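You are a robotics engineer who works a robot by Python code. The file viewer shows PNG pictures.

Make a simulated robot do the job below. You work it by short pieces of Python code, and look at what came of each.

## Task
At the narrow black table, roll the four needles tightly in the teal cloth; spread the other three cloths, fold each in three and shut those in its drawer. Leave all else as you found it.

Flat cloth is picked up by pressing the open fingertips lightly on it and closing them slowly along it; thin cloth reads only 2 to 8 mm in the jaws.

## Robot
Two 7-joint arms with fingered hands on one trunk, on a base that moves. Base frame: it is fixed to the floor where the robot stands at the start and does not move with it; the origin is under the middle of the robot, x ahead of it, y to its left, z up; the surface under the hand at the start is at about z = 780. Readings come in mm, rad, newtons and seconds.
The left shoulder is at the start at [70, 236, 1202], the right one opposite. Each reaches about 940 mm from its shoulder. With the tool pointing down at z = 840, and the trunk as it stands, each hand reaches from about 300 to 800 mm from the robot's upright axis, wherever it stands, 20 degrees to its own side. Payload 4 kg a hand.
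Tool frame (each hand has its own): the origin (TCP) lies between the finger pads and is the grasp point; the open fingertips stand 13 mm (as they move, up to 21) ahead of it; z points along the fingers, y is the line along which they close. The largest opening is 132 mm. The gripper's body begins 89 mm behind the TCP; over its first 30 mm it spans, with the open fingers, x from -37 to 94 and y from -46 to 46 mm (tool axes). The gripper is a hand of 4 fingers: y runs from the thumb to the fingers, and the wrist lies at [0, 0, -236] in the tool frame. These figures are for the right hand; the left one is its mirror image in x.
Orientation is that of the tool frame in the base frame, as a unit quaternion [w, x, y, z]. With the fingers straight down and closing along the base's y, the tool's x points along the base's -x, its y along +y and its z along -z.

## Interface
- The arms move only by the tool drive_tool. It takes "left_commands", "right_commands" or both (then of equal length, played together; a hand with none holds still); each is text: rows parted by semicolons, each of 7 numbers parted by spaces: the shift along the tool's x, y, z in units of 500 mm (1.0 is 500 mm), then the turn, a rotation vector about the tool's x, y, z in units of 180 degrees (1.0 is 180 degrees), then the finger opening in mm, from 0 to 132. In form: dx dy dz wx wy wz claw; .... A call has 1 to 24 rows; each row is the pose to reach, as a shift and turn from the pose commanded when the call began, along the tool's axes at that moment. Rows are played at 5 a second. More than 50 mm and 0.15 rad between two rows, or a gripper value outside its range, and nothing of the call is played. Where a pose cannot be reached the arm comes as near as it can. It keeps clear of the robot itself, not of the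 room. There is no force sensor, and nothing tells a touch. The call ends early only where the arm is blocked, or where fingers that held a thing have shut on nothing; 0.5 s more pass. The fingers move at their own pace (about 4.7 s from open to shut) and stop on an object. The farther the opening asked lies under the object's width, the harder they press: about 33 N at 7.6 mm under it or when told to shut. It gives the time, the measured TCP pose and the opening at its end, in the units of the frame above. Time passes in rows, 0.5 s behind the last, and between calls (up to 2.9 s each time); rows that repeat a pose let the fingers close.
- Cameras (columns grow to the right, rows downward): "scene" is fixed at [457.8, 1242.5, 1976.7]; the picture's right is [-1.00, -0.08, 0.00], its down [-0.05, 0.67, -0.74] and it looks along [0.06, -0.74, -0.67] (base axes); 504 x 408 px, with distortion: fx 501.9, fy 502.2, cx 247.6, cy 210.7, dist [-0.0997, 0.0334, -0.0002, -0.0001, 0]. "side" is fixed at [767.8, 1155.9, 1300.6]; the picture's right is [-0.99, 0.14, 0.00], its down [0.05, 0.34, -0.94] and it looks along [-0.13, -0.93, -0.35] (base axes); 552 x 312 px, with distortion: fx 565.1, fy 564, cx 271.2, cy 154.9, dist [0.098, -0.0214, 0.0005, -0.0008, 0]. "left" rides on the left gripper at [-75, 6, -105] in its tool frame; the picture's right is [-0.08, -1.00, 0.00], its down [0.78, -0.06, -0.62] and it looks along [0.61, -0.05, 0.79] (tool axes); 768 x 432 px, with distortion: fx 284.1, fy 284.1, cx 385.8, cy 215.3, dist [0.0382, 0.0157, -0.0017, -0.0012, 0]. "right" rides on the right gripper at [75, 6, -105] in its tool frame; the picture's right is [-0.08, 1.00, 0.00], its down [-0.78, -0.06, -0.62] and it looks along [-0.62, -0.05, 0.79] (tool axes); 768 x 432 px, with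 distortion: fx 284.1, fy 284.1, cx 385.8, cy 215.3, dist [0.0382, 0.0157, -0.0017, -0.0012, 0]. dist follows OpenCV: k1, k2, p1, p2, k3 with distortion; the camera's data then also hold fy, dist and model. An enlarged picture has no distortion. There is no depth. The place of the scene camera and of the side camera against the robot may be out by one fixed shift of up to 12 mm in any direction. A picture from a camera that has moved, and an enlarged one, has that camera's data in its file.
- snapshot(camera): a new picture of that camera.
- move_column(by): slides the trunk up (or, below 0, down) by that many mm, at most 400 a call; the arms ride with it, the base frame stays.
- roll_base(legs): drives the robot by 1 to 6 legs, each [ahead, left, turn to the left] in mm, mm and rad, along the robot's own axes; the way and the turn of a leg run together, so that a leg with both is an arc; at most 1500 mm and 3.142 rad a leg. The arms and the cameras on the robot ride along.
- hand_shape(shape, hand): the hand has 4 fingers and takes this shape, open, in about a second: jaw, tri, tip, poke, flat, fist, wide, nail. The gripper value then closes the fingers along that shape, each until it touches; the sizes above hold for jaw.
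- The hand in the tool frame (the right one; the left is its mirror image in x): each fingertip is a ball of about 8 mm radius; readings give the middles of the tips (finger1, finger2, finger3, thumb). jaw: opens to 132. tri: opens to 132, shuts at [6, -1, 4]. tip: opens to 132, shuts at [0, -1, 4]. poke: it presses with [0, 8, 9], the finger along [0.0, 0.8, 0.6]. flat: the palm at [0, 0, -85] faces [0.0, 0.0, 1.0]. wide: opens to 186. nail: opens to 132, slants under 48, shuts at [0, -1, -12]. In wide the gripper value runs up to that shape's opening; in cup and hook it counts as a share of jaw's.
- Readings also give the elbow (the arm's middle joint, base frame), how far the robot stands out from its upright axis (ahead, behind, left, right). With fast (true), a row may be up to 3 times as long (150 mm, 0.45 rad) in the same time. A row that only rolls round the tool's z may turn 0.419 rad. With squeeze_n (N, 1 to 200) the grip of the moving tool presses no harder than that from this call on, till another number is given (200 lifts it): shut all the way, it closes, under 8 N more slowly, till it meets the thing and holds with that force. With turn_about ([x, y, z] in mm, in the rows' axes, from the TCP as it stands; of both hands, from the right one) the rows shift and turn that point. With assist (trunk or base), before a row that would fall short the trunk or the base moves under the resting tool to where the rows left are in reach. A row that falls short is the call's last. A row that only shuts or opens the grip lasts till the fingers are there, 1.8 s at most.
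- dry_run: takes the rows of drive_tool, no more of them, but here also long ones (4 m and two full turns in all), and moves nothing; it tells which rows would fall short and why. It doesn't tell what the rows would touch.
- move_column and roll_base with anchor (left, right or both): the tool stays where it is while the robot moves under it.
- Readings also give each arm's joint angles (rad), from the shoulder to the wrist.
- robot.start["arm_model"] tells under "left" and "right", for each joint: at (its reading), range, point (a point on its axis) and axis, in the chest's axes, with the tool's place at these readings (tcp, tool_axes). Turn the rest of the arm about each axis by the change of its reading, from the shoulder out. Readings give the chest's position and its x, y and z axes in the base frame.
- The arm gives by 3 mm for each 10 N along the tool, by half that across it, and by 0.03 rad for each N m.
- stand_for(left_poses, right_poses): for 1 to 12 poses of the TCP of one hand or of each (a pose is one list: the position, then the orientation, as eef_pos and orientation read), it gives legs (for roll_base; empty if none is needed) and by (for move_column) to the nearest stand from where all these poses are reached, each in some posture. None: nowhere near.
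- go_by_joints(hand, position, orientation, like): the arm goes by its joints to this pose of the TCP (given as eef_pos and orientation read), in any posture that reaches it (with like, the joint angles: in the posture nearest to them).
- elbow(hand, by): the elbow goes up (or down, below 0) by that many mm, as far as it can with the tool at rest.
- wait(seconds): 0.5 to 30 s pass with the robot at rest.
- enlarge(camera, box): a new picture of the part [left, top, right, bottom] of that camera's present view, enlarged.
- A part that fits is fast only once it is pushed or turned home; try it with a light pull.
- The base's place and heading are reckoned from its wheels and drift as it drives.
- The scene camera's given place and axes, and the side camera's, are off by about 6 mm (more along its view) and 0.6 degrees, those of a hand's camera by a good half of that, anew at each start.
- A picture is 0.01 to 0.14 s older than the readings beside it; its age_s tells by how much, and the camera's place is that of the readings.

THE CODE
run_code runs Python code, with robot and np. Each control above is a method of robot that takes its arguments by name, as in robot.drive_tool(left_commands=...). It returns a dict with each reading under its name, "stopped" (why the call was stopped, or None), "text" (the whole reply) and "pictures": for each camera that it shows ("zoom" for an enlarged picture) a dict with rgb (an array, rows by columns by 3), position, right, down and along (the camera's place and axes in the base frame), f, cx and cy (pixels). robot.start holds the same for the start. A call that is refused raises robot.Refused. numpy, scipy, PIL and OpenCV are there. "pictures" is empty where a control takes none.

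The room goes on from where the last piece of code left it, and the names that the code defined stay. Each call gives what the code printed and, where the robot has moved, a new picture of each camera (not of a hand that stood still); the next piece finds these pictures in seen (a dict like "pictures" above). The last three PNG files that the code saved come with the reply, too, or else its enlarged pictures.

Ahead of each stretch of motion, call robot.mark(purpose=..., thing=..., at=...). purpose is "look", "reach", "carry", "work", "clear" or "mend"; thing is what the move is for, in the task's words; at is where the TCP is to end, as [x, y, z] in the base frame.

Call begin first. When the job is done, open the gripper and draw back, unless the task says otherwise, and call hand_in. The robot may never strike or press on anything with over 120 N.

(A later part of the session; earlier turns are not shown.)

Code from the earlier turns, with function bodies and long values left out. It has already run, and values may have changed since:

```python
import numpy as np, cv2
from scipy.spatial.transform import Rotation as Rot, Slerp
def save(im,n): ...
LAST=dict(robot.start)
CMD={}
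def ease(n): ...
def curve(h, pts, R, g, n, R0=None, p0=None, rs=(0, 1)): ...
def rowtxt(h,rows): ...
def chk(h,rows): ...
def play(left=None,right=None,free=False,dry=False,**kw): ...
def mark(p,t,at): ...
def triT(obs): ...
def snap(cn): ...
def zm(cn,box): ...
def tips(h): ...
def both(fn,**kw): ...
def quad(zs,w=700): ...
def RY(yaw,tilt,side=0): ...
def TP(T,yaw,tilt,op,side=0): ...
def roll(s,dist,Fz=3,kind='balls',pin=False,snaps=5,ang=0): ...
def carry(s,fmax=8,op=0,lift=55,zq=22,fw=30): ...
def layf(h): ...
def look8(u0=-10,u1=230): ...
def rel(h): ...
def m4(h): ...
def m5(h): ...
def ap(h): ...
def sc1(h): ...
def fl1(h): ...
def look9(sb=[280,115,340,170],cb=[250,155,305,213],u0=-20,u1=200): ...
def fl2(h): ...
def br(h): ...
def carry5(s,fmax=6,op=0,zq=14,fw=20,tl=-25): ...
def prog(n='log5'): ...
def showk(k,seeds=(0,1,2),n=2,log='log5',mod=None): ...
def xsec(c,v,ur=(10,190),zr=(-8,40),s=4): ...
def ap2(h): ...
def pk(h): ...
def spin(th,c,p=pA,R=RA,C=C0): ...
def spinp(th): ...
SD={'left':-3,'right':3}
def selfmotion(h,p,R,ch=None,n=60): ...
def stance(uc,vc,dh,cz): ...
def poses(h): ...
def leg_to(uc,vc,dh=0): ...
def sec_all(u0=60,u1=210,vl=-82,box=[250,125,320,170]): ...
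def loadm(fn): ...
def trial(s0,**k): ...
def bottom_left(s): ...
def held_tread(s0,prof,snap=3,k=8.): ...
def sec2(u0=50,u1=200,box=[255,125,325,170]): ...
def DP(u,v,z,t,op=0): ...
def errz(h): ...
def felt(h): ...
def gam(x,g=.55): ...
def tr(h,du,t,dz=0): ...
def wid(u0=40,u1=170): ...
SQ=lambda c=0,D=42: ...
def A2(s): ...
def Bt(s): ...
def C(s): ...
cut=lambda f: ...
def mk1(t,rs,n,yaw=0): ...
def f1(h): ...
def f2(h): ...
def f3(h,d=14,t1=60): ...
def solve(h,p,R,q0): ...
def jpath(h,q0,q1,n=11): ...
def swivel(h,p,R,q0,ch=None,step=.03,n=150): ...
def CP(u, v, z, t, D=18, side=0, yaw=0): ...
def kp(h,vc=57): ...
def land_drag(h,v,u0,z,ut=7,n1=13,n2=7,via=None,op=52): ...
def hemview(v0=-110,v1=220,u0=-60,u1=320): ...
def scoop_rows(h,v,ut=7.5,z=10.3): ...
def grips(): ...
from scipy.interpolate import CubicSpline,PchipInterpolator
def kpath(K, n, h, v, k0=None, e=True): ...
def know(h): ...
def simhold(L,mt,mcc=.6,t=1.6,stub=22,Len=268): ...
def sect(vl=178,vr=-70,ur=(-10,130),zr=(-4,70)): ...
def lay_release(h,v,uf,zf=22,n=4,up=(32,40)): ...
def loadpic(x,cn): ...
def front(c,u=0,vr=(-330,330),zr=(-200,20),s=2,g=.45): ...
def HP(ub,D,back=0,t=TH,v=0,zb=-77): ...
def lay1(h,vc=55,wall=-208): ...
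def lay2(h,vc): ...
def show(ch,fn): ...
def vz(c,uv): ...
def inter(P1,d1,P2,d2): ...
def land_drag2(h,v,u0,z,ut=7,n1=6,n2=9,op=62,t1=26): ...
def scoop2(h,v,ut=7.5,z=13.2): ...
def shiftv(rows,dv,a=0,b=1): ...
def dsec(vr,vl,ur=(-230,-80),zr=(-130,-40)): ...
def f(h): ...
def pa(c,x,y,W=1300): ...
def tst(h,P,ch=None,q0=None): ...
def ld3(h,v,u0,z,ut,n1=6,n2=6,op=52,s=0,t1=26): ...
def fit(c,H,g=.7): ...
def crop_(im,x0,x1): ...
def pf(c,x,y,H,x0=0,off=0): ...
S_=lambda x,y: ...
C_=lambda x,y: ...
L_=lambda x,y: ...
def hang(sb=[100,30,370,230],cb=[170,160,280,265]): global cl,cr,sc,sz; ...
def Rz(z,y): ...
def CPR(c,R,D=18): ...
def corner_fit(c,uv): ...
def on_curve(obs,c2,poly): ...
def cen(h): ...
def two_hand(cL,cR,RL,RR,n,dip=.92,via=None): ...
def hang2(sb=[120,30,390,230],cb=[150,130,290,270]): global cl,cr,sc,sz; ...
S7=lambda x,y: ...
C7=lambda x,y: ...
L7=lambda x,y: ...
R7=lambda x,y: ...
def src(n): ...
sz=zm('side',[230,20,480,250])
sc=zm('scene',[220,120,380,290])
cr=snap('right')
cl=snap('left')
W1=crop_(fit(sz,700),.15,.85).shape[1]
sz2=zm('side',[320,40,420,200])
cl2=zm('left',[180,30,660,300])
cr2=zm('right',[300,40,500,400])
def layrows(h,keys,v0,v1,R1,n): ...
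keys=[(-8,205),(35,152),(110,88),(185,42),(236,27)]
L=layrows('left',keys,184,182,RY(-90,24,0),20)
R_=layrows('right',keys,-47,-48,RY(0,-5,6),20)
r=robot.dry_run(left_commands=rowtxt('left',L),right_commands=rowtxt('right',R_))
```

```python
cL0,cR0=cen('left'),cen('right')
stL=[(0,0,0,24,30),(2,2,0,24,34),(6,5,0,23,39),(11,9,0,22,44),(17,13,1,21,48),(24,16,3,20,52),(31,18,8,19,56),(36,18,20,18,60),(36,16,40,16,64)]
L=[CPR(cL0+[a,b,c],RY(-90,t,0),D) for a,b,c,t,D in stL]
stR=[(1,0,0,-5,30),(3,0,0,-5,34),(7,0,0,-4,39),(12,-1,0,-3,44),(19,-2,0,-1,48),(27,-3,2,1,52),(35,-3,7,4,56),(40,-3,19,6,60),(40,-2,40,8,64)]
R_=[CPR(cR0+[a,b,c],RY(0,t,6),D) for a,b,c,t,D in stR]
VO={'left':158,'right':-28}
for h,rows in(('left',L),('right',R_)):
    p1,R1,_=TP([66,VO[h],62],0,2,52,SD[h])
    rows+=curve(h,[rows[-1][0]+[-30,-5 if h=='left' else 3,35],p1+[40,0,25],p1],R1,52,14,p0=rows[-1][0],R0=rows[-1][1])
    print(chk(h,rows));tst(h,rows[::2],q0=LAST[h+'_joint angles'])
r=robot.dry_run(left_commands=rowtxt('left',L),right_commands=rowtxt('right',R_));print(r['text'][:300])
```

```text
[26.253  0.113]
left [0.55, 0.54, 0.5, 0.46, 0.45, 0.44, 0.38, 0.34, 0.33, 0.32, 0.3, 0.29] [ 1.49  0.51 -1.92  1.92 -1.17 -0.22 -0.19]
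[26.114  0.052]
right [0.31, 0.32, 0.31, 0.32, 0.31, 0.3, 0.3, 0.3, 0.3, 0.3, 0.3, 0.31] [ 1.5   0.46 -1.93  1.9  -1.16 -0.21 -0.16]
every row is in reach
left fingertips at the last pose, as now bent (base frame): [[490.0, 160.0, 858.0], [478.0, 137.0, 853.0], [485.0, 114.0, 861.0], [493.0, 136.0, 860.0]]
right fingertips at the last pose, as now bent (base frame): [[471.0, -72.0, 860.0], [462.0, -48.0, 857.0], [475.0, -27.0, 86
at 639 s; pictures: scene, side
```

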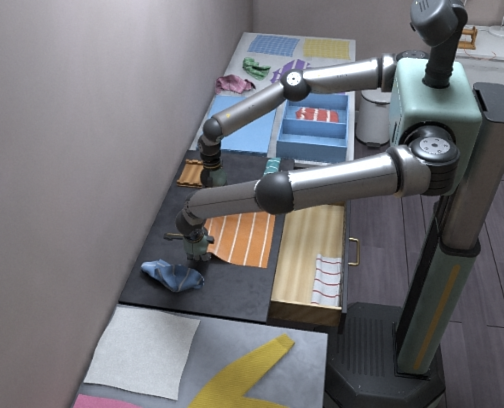

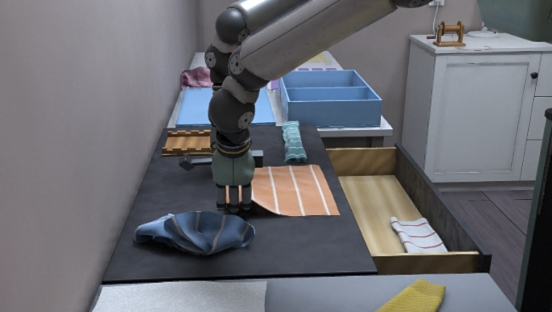

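```python
mark('clear','orange cloth',L[8][0])
play(left=L[:9],right=R_[:9])
hemview(-130,260,-60,320);save(np.vstack([fit(snap('left'),500),fit(snap('right'),500)]),'b.png')
```

```text
left t=641.4 [271.3 198.8  71.3] {'tilt': 0.1, 'side': -16.2, 'yaw': 89.9} open 45.4 err [-0.7 -1.4  0.2] q [ 1.54  0.24 -2.2   0.82 -0.83  0.6  -2.34]
right t=641.4 [274.3 -52.1  73.3] {'tilt': 8.1, 'side': 6.0, 'yaw': 179.1} open 45.1 err [-0.1 -1.6  2. ] q [ 1.55  0.18 -2.1   0.95 -0.94  0.24 -0.68]
at 641 s; pictures: scene, right, left, side, a.png, b.png
```

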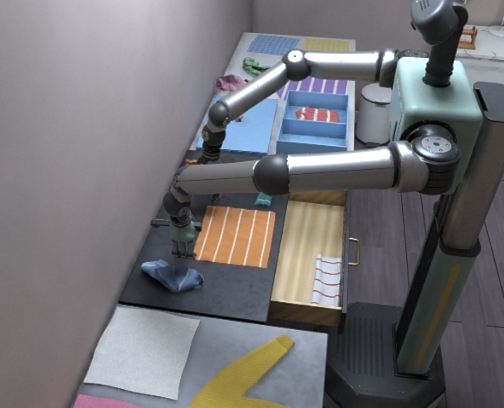

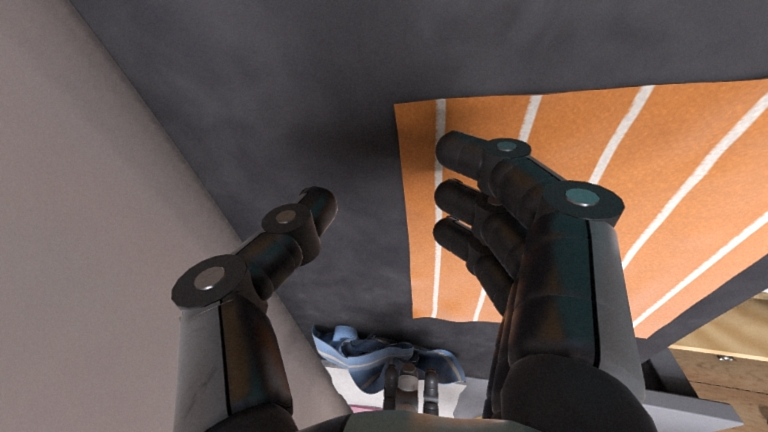

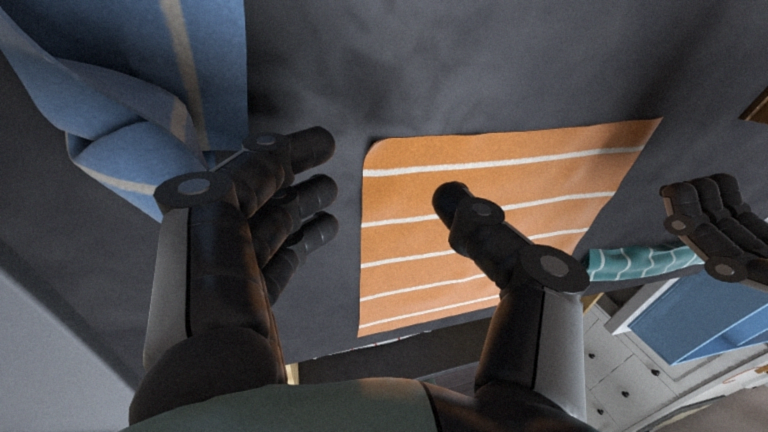

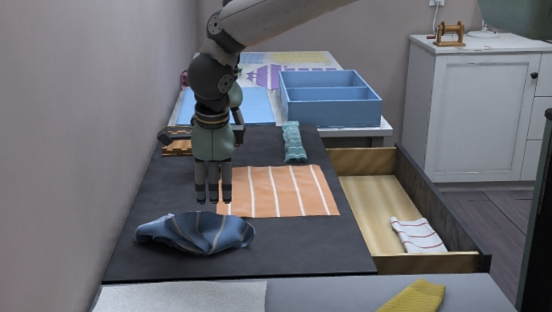

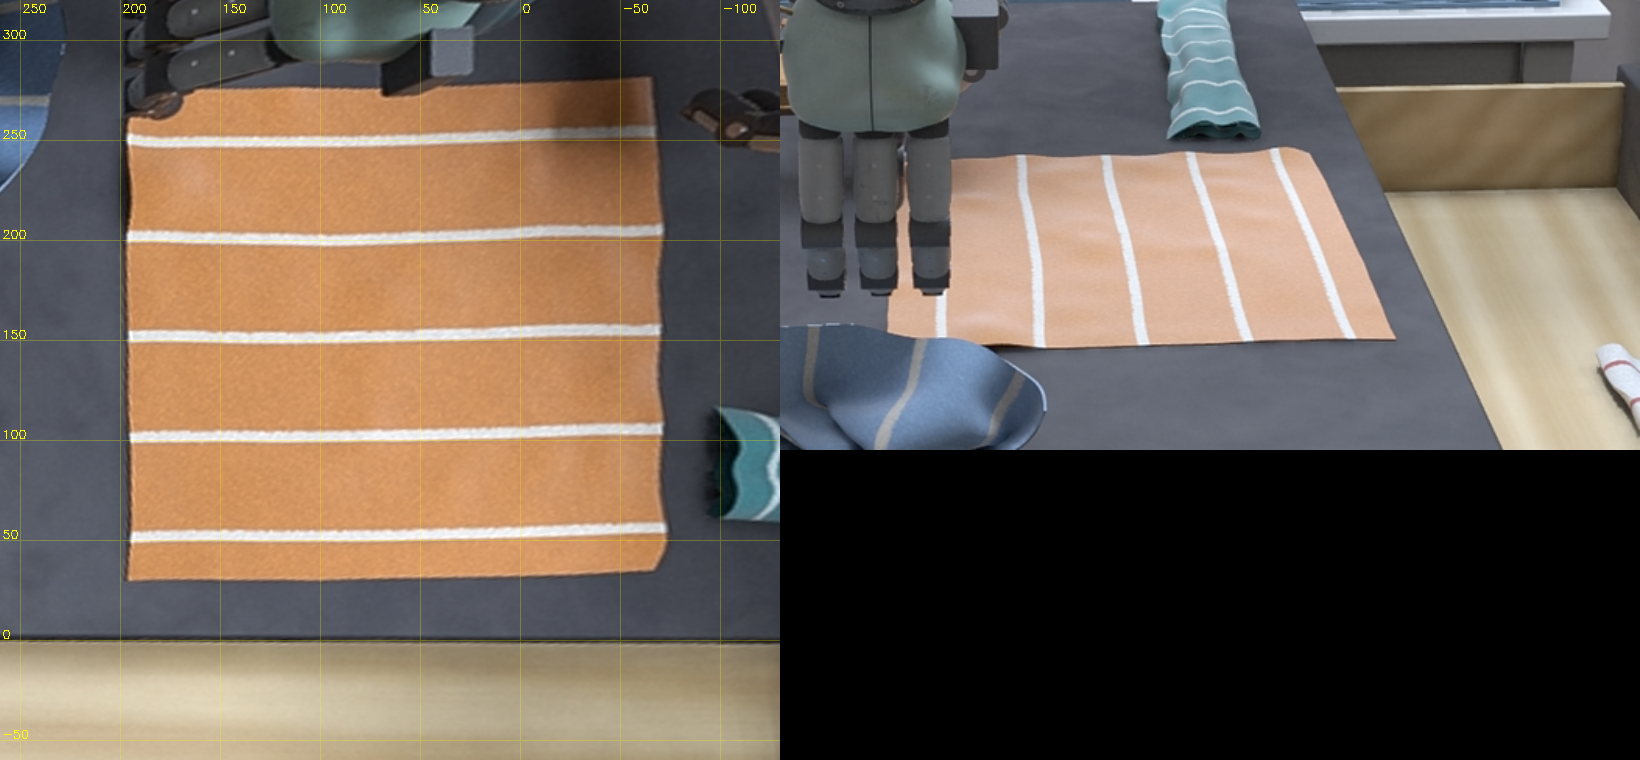

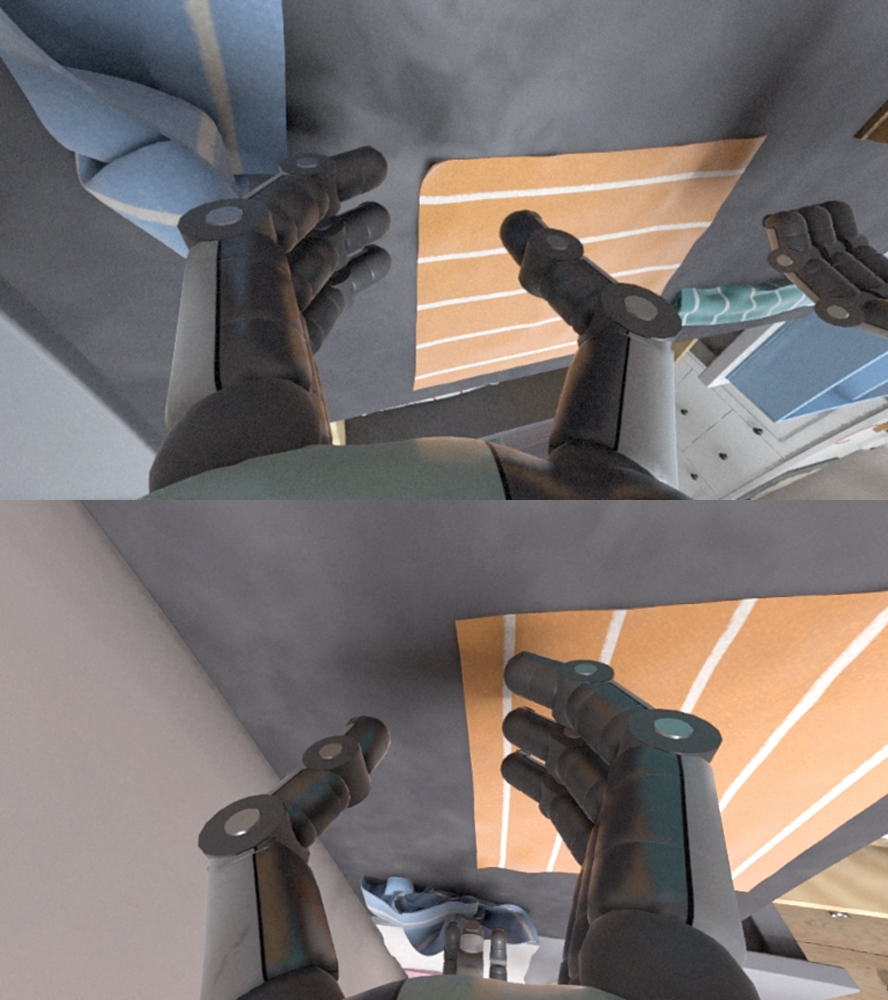

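```python
a=zm('left',[330,110,450,200]);b=zm('right',[390,290,450,340]);c=zm('side',[200,185,260,230]);d_=zm('side',[300,150,350,190])
save(quad([a,b,c,d_],650),'a.png')
BL0=snap('left');BR0=zm('right',[290,290,490,420])
save(fit(BR0,700),'b.png')
```

```text
at 641 s; pictures: a.png, b.png
```

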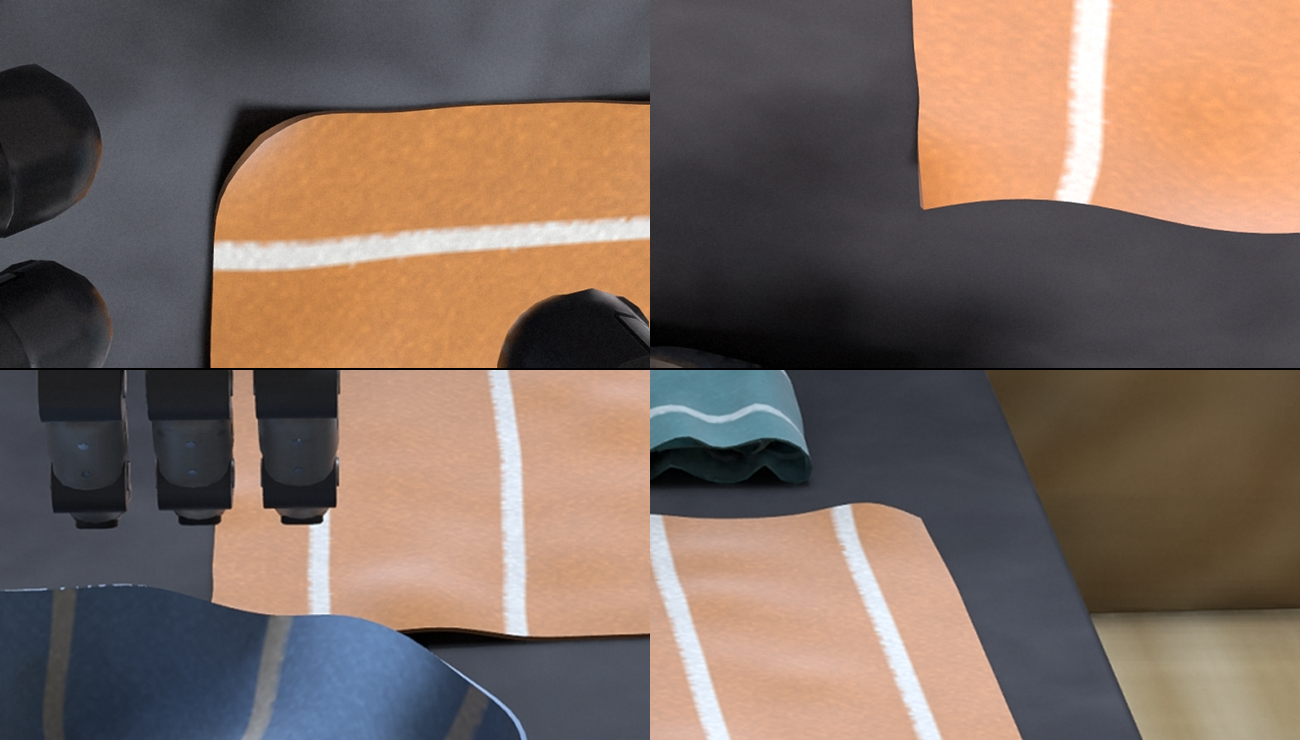

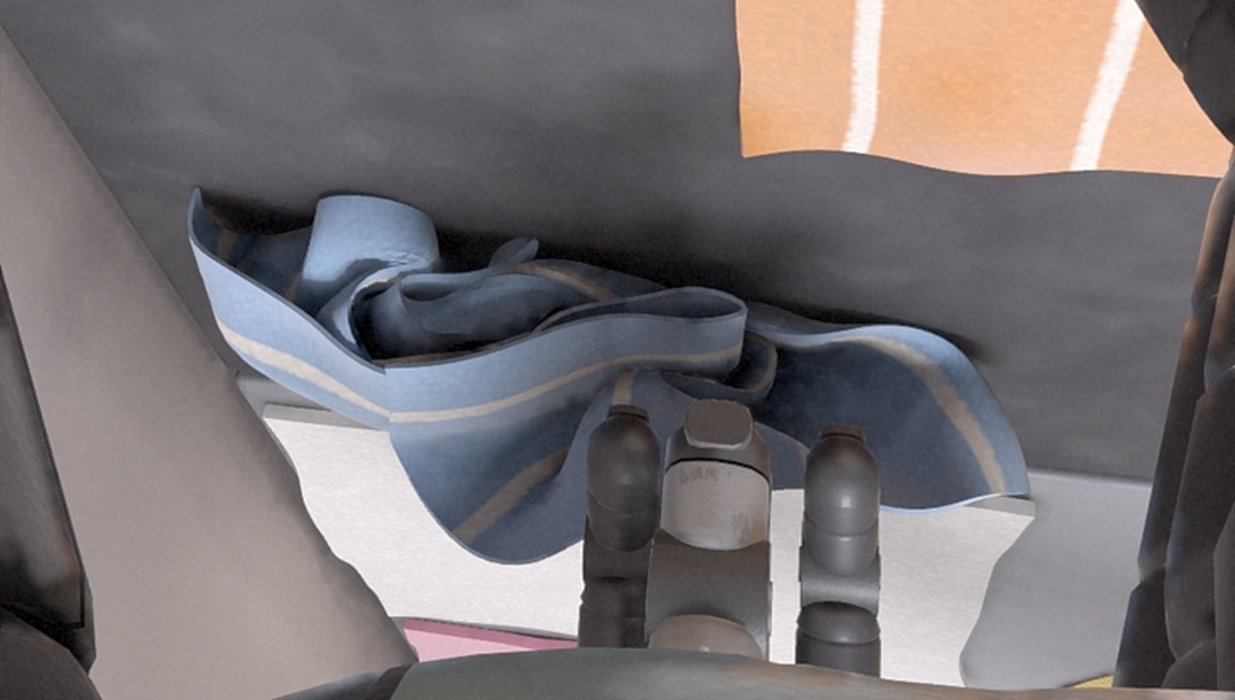

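```python
VO={'left':158,'right':-31}
L=land_drag('left',158,59.5,9.8,n1=15,via=[np.array([200,178,85.])]);R_=land_drag('right',-31,62,9.8,n1=15,via=[np.array([200,-42,85.])])
print(chk('left',L),chk('right',R_))
r=robot.dry_run(left_commands=rowtxt('left',L),right_commands=rowtxt('right',R_));print(r['text'][:60])
if 'every row' in r['text']:
    mark('reach','orange cloth, front hem',L[-1][0])
    play(left=L,right=R_)
    print(tips('left'),tips('right'))
    hemview(-130,260,-60,320);grips()
```

```text
[31.254  0.132] [30.808  0.074]
every row is in reach
left fingertips at the last pose, as n
left t=646.5 [-29.2 156.8  -1.1] {'tilt': 26.3, 'side': -3.3, 'yaw': -178.5} open 52.1 err [-2.1 -0.6  1.3] q [ 1.2   0.51 -2.04  2.11 -1.02 -1.07 -0.1 ]
right t=646.5 [-27.3 -31.8   0.2] {'tilt': 26.2, 'side': 3.1, 'yaw': 178.6} open 51.6 err [-0.2 -1.5  2.6] q [ 1.37  0.34 -2.22  2.1  -1.   -0.98  0.11]
[[-57.619 178.48  -21.752]
 [-56.438 156.143 -19.992]
 [-57.681 133.116 -19.835]
 [  3.313 158.183  11.851]] [[-55.408 -53.875 -20.439]
 [-55.575 -30.612 -19.13 ]
 [-55.562  -7.553 -17.744]
 [  7.01  -32.136  12.42 ]]
at 647 s; pictures: scene, right, left, side, a.png, z.png
```

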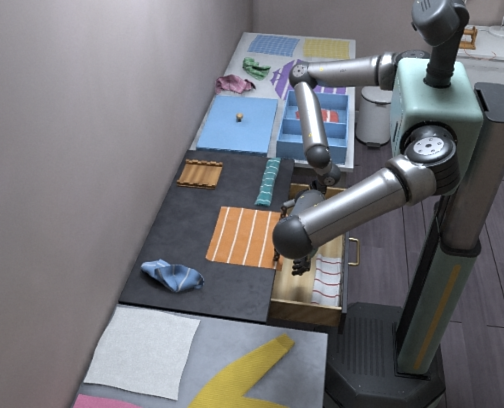

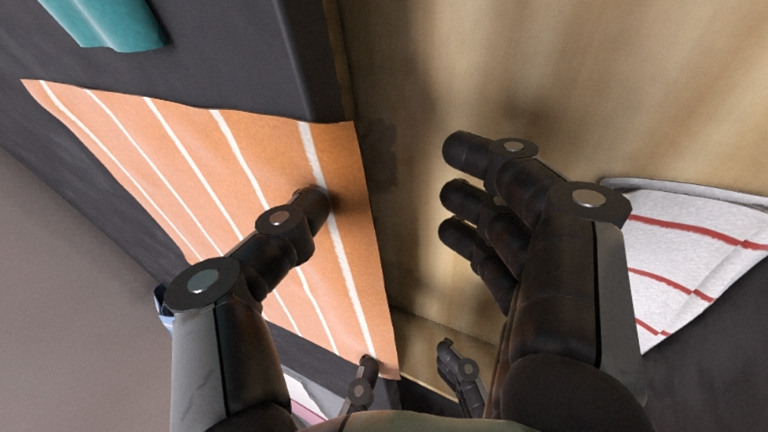

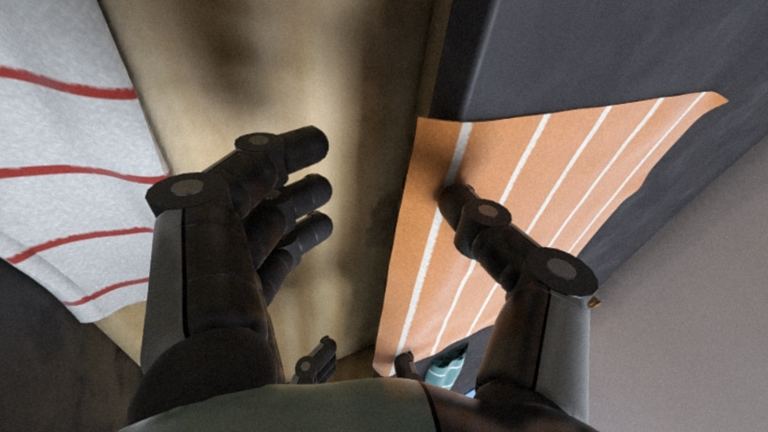

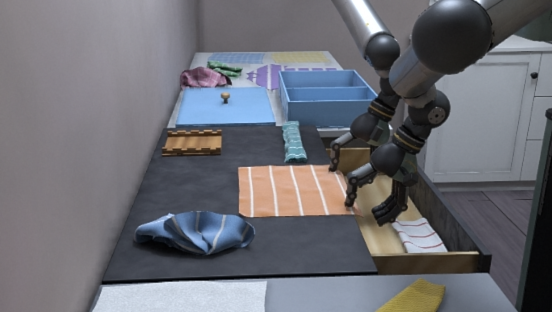

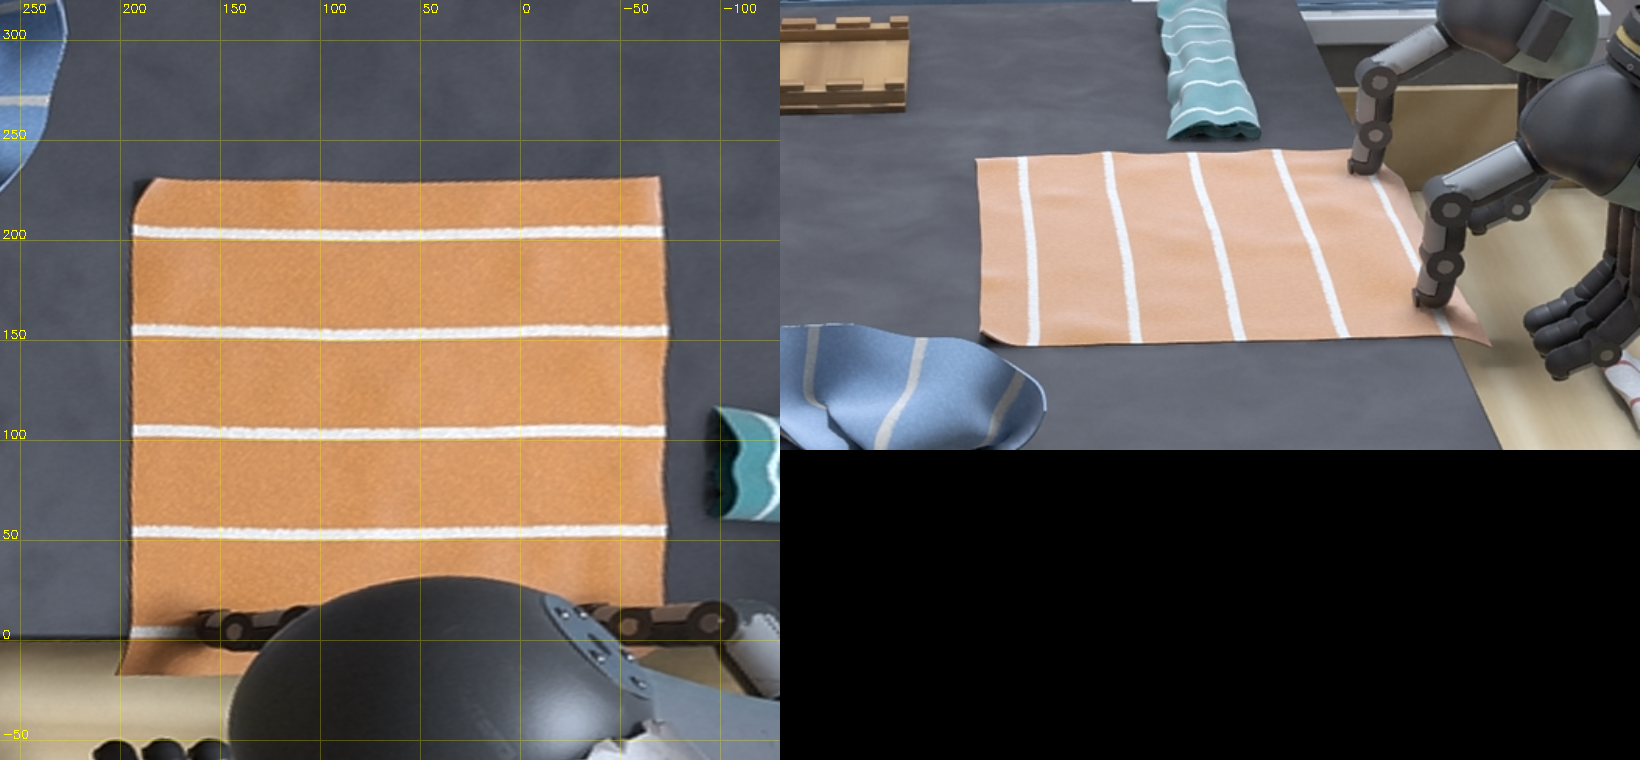

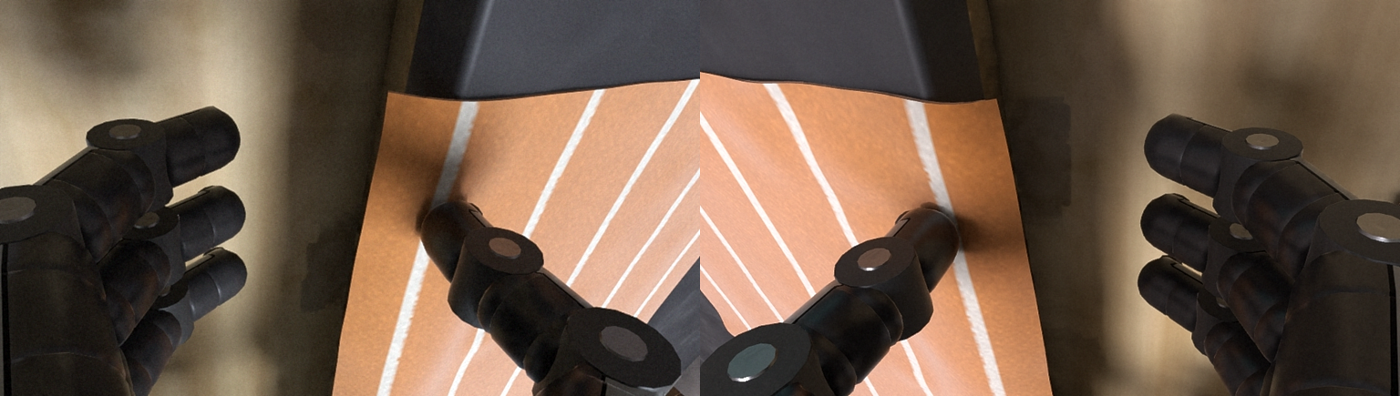

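```python
mark('reach','orange cloth, front hem',[6,158,10])
both(lambda h:scoop_rows(h,VO[h],ut=6.5,z=10.3),squeeze_n=10)
print(know('left'),know('right'));grips()
```

```text
left t=650.2 [ -6.5 157.1  11.8] {'tilt': 20.1, 'side': -3.2, 'yaw': -178.7} open 3.0 err [-2.3 -0.9  1.2] q [ 1.2   0.56 -1.89  2.06 -1.12 -0.86 -0.17]
right t=650.2 [ -5.4 -32.2  13.2] {'tilt': 20.0, 'side': 3.0, 'yaw': 178.9} open 0.0 err [-1.2 -1.2  2.6] q [ 1.42  0.4  -2.15  2.06 -0.99 -0.76 -0.  ]
(np.float64(-1.7862235154103385), np.float64(6.756834848192085), np.float64(19.999999999999993), 18) (np.float64(-1.7862235154103385), np.float64(6.756834848192085), np.float64(19.999999999999993), 18)
at 650 s; pictures: scene, right, left, side, z.png
```

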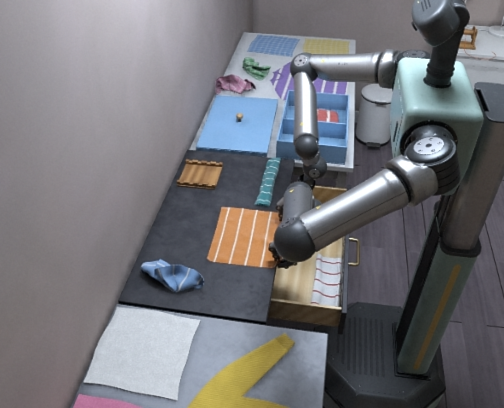

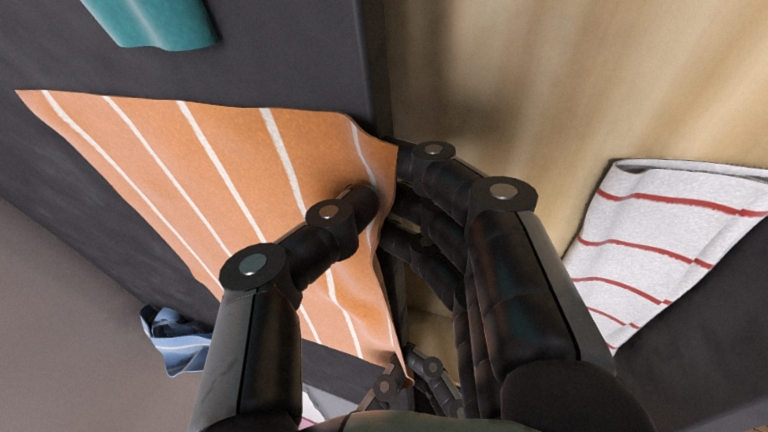

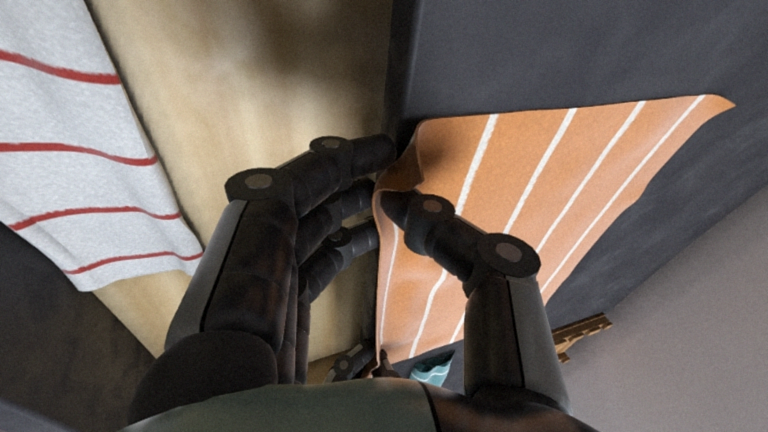

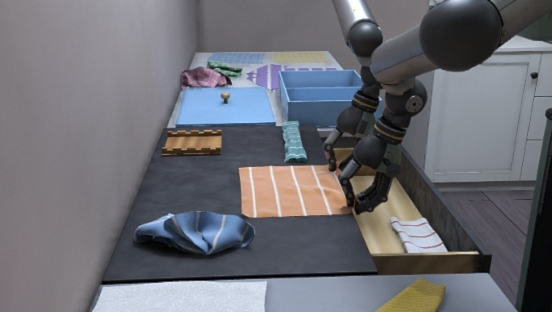

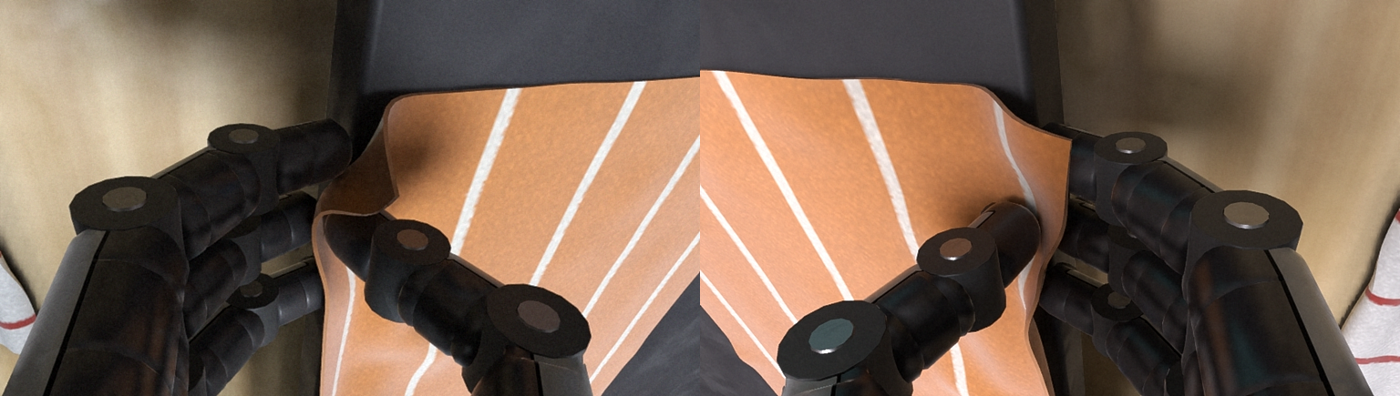

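```python
def fold1(h,v,X=33,r=39,ue=42):
    a=kpath([know(h),(-14,17,17,18),(-X,22,12,18)],4,h,v);a.append(a[-1])
    b=kpath([(-X,22,12,18),(-r*.5,r*.87,6,18),(0,r,0,18),(ue*.55,r-1,-8,18),(ue,r-6,-15,18)],8,h,v)
    return a+b
mark('work','fold the orange cloth in three',[42,158,33])
both(lambda h:fold1(h,VO[h]),squeeze_n=10)
sect(194,-71,ur=(-10,130));grips()
```

```text
left t=654.1 [ 41.6 157.4  37.5] {'tilt': -15.1, 'side': -3.0, 'yaw': 179.2} open 1.1 err [-0.6 -0.9 -0.1] q [ 1.43  0.38 -1.91  1.51 -1.24  0.15 -0.45]
right t=654.1 [ 42.8 -32.4  38.3] {'tilt': -14.8, 'side': 3.2, 'yaw': -179.4} open 0.0 err [ 0.6 -1.2  0.7] q [ 1.5   0.33 -2.02  1.51 -1.15  0.22 -0.39]
at 654 s; pictures: scene, right, left, side, x.png, a.png, z.png
```

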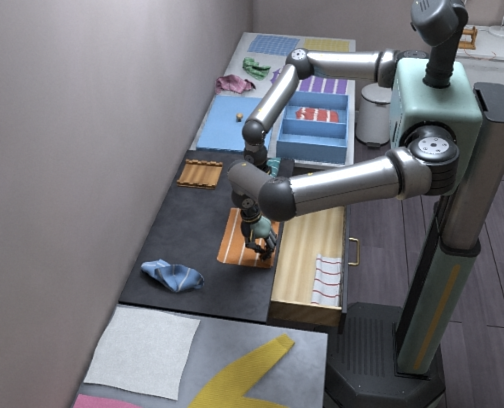

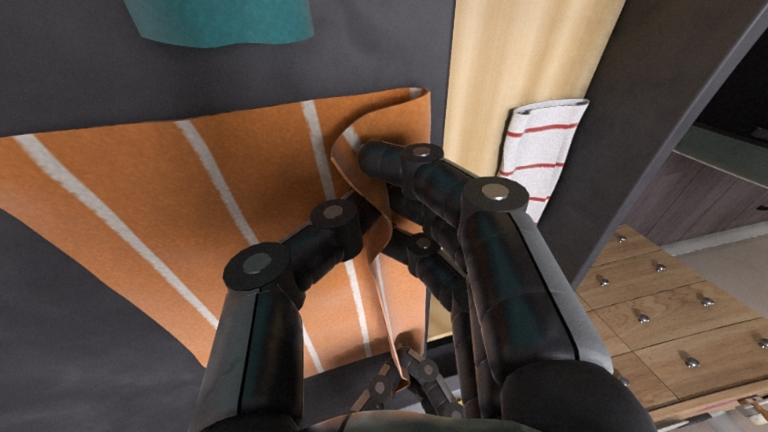

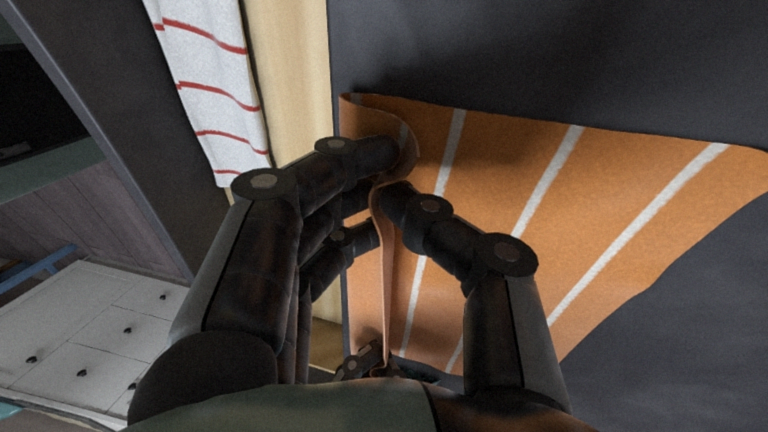

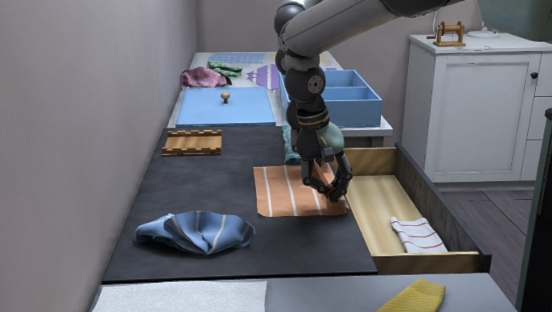

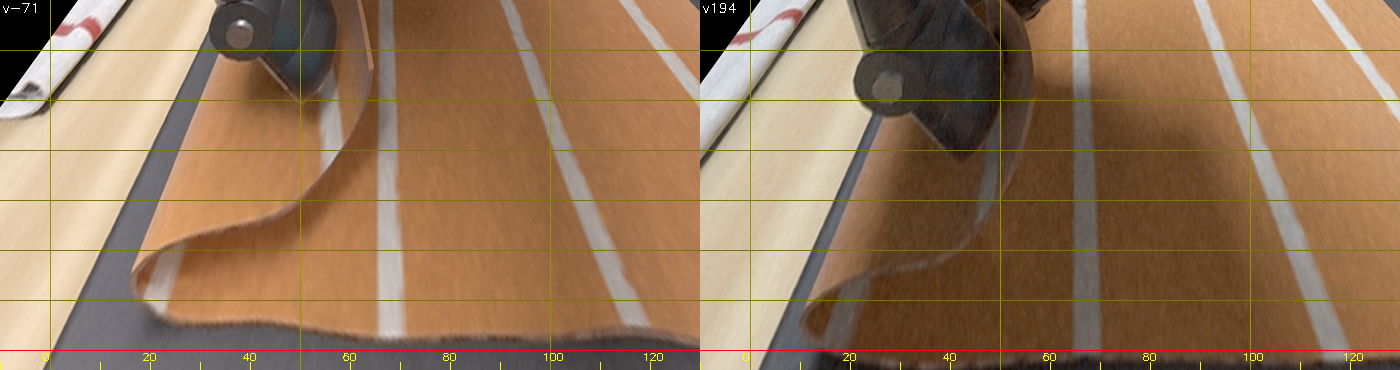

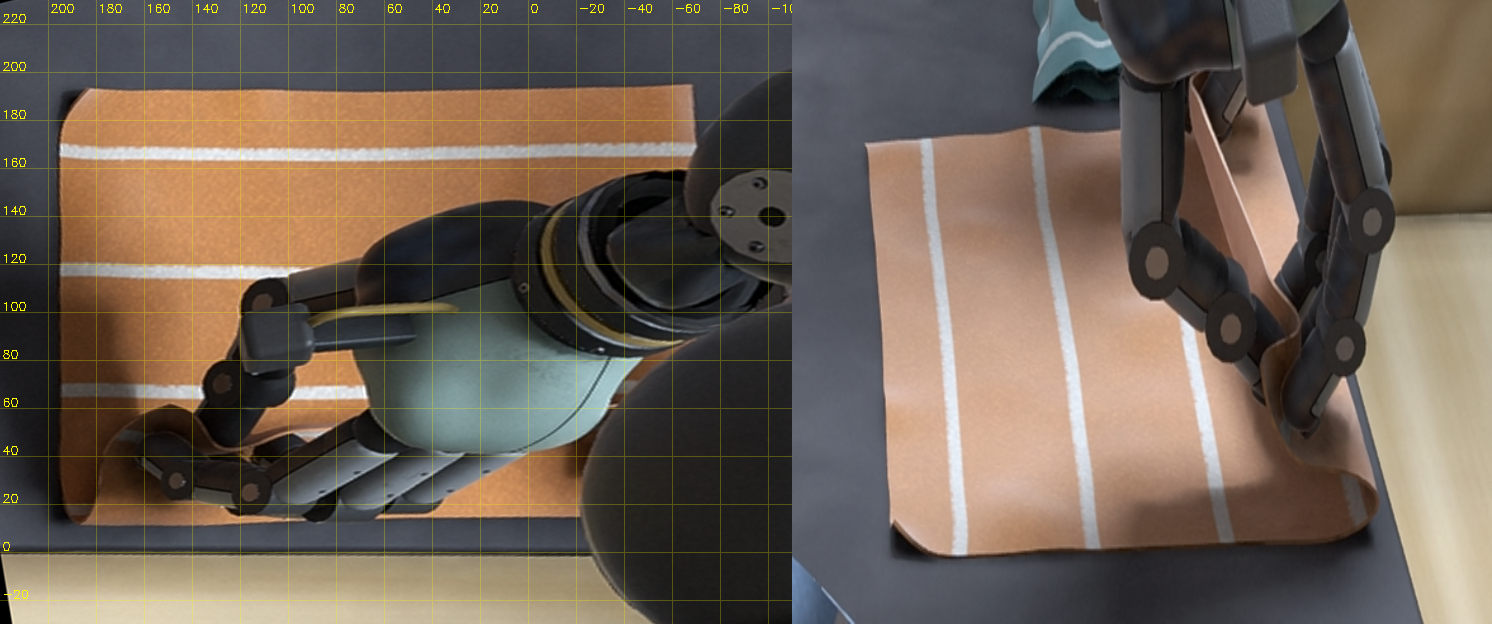

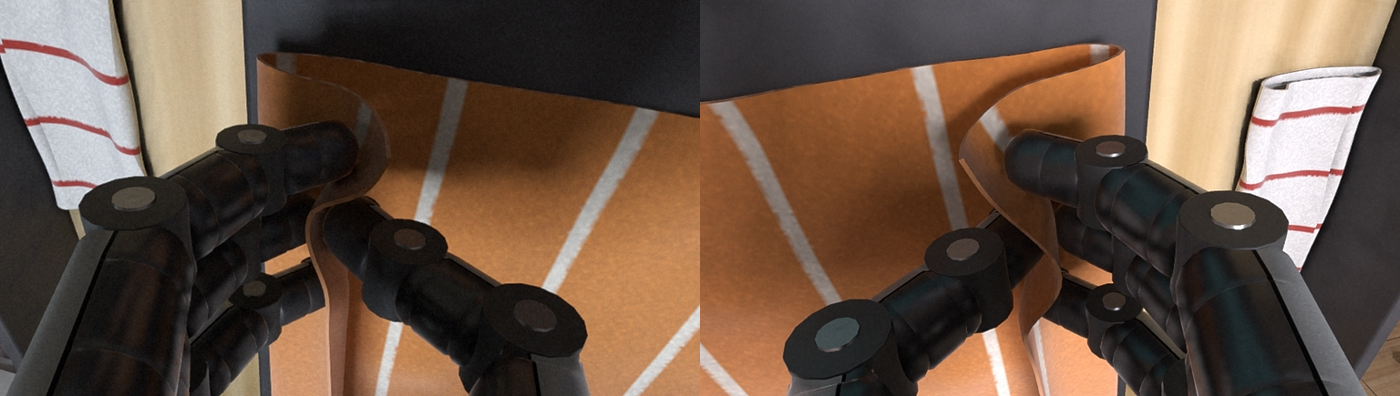

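```python
def lay_rel2(h,v,uf,zf=22,n=3,up=(32,40)):
    k=know(h);a=kpath([k,((k[0]+uf)/2+3,(k[1]+zf)/2+1,-18,18),(uf,zf,-20,18)],n,h,v)
    return a+lay_release(h,v,uf,zf,n,up)[n:]
mark('work','fold the orange cloth in three',[94,158,62])
both(lambda h:lay_rel2(h,VO[h],63,23))
sect(194,-71,ur=(-10,130))
```

```text
left t=658.3 [ 93.8 157.4  68.1] {'tilt': -3.8, 'side': -3.1, 'yaw': 179.6} open 50.8 err [-0.5 -0.9  0.5] q [ 1.53  0.41 -1.94  1.58 -1.16  0.04 -0.4 ]
right t=658.3 [ 94.6 -33.2  69. ] {'tilt': -3.9, 'side': 3.1, 'yaw': -179.8} open 50.5 err [ 0.3 -2.   1.4] q [ 1.58  0.35 -2.02  1.56 -1.1   0.09 -0.36]
at 658 s; pictures: scene, right, left, side, x.png, a.png
```

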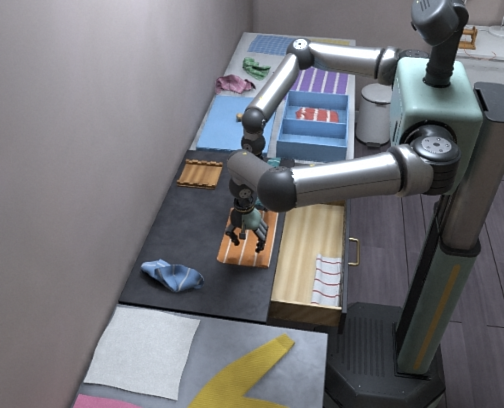

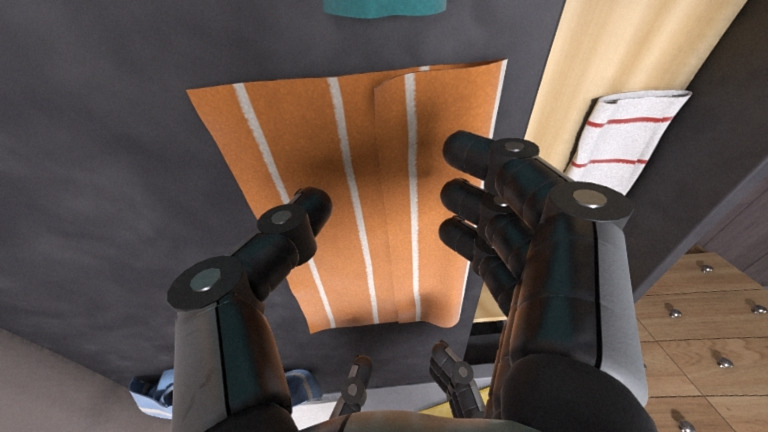

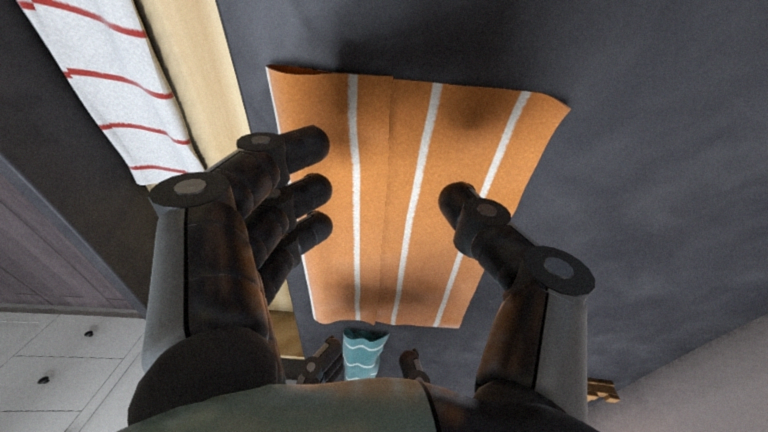

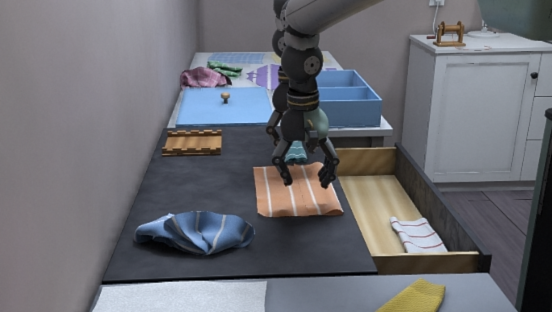

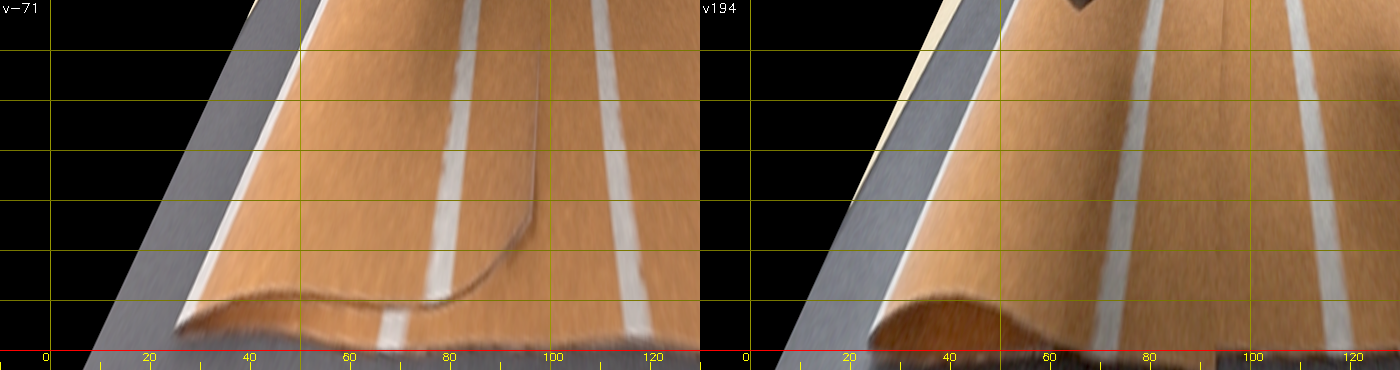

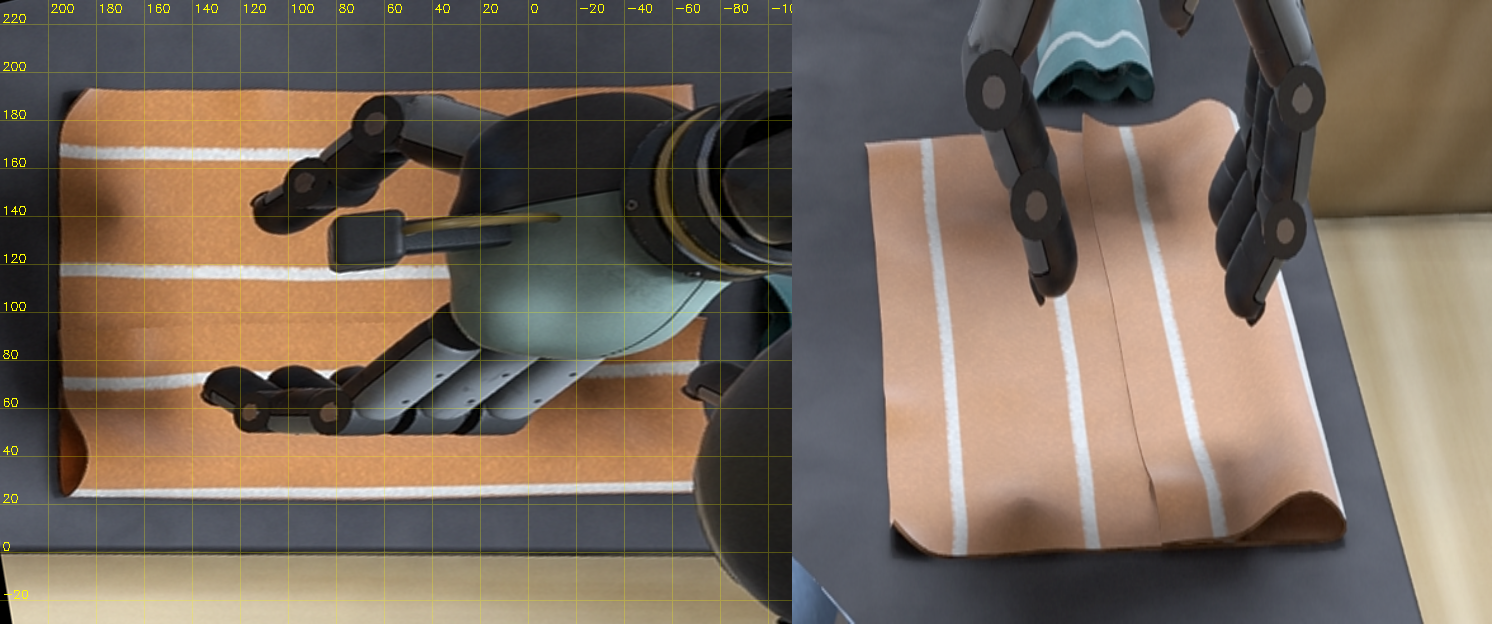

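```python
U0={'left':55,'right':57}
mark('reach','orange cloth, folded edge',[7,158,11])
both(lambda h:ld3(h,VO[h],U0[h],11.2,7,n1=6,n2=7,s=SD[h]))
print(tips('left')[3],tips('right')[3])
hemview(-130,260,-60,320);grips()
```

```text
left t=661.6 [-27.9 156.8  -0.4] {'tilt': 26.3, 'side': -3.2, 'yaw': -178.7} open 51.3 err [-0.8 -0.6  0.6] q [ 1.3   0.44 -2.17  2.11 -0.98 -1.02 -0.01]
right t=661.6 [-26.2 -32.4   0.4] {'tilt': 26.3, 'side': 3.0, 'yaw': 178.5} open 51.8 err [ 0.9 -2.1  1.4] q [ 1.36  0.34 -2.21  2.09 -1.01 -0.98  0.1 ]
[  4.797 157.186  12.689] [  7.57  -33.786  14.464]
at 662 s; pictures: scene, right, left, side, a.png, z.png
```

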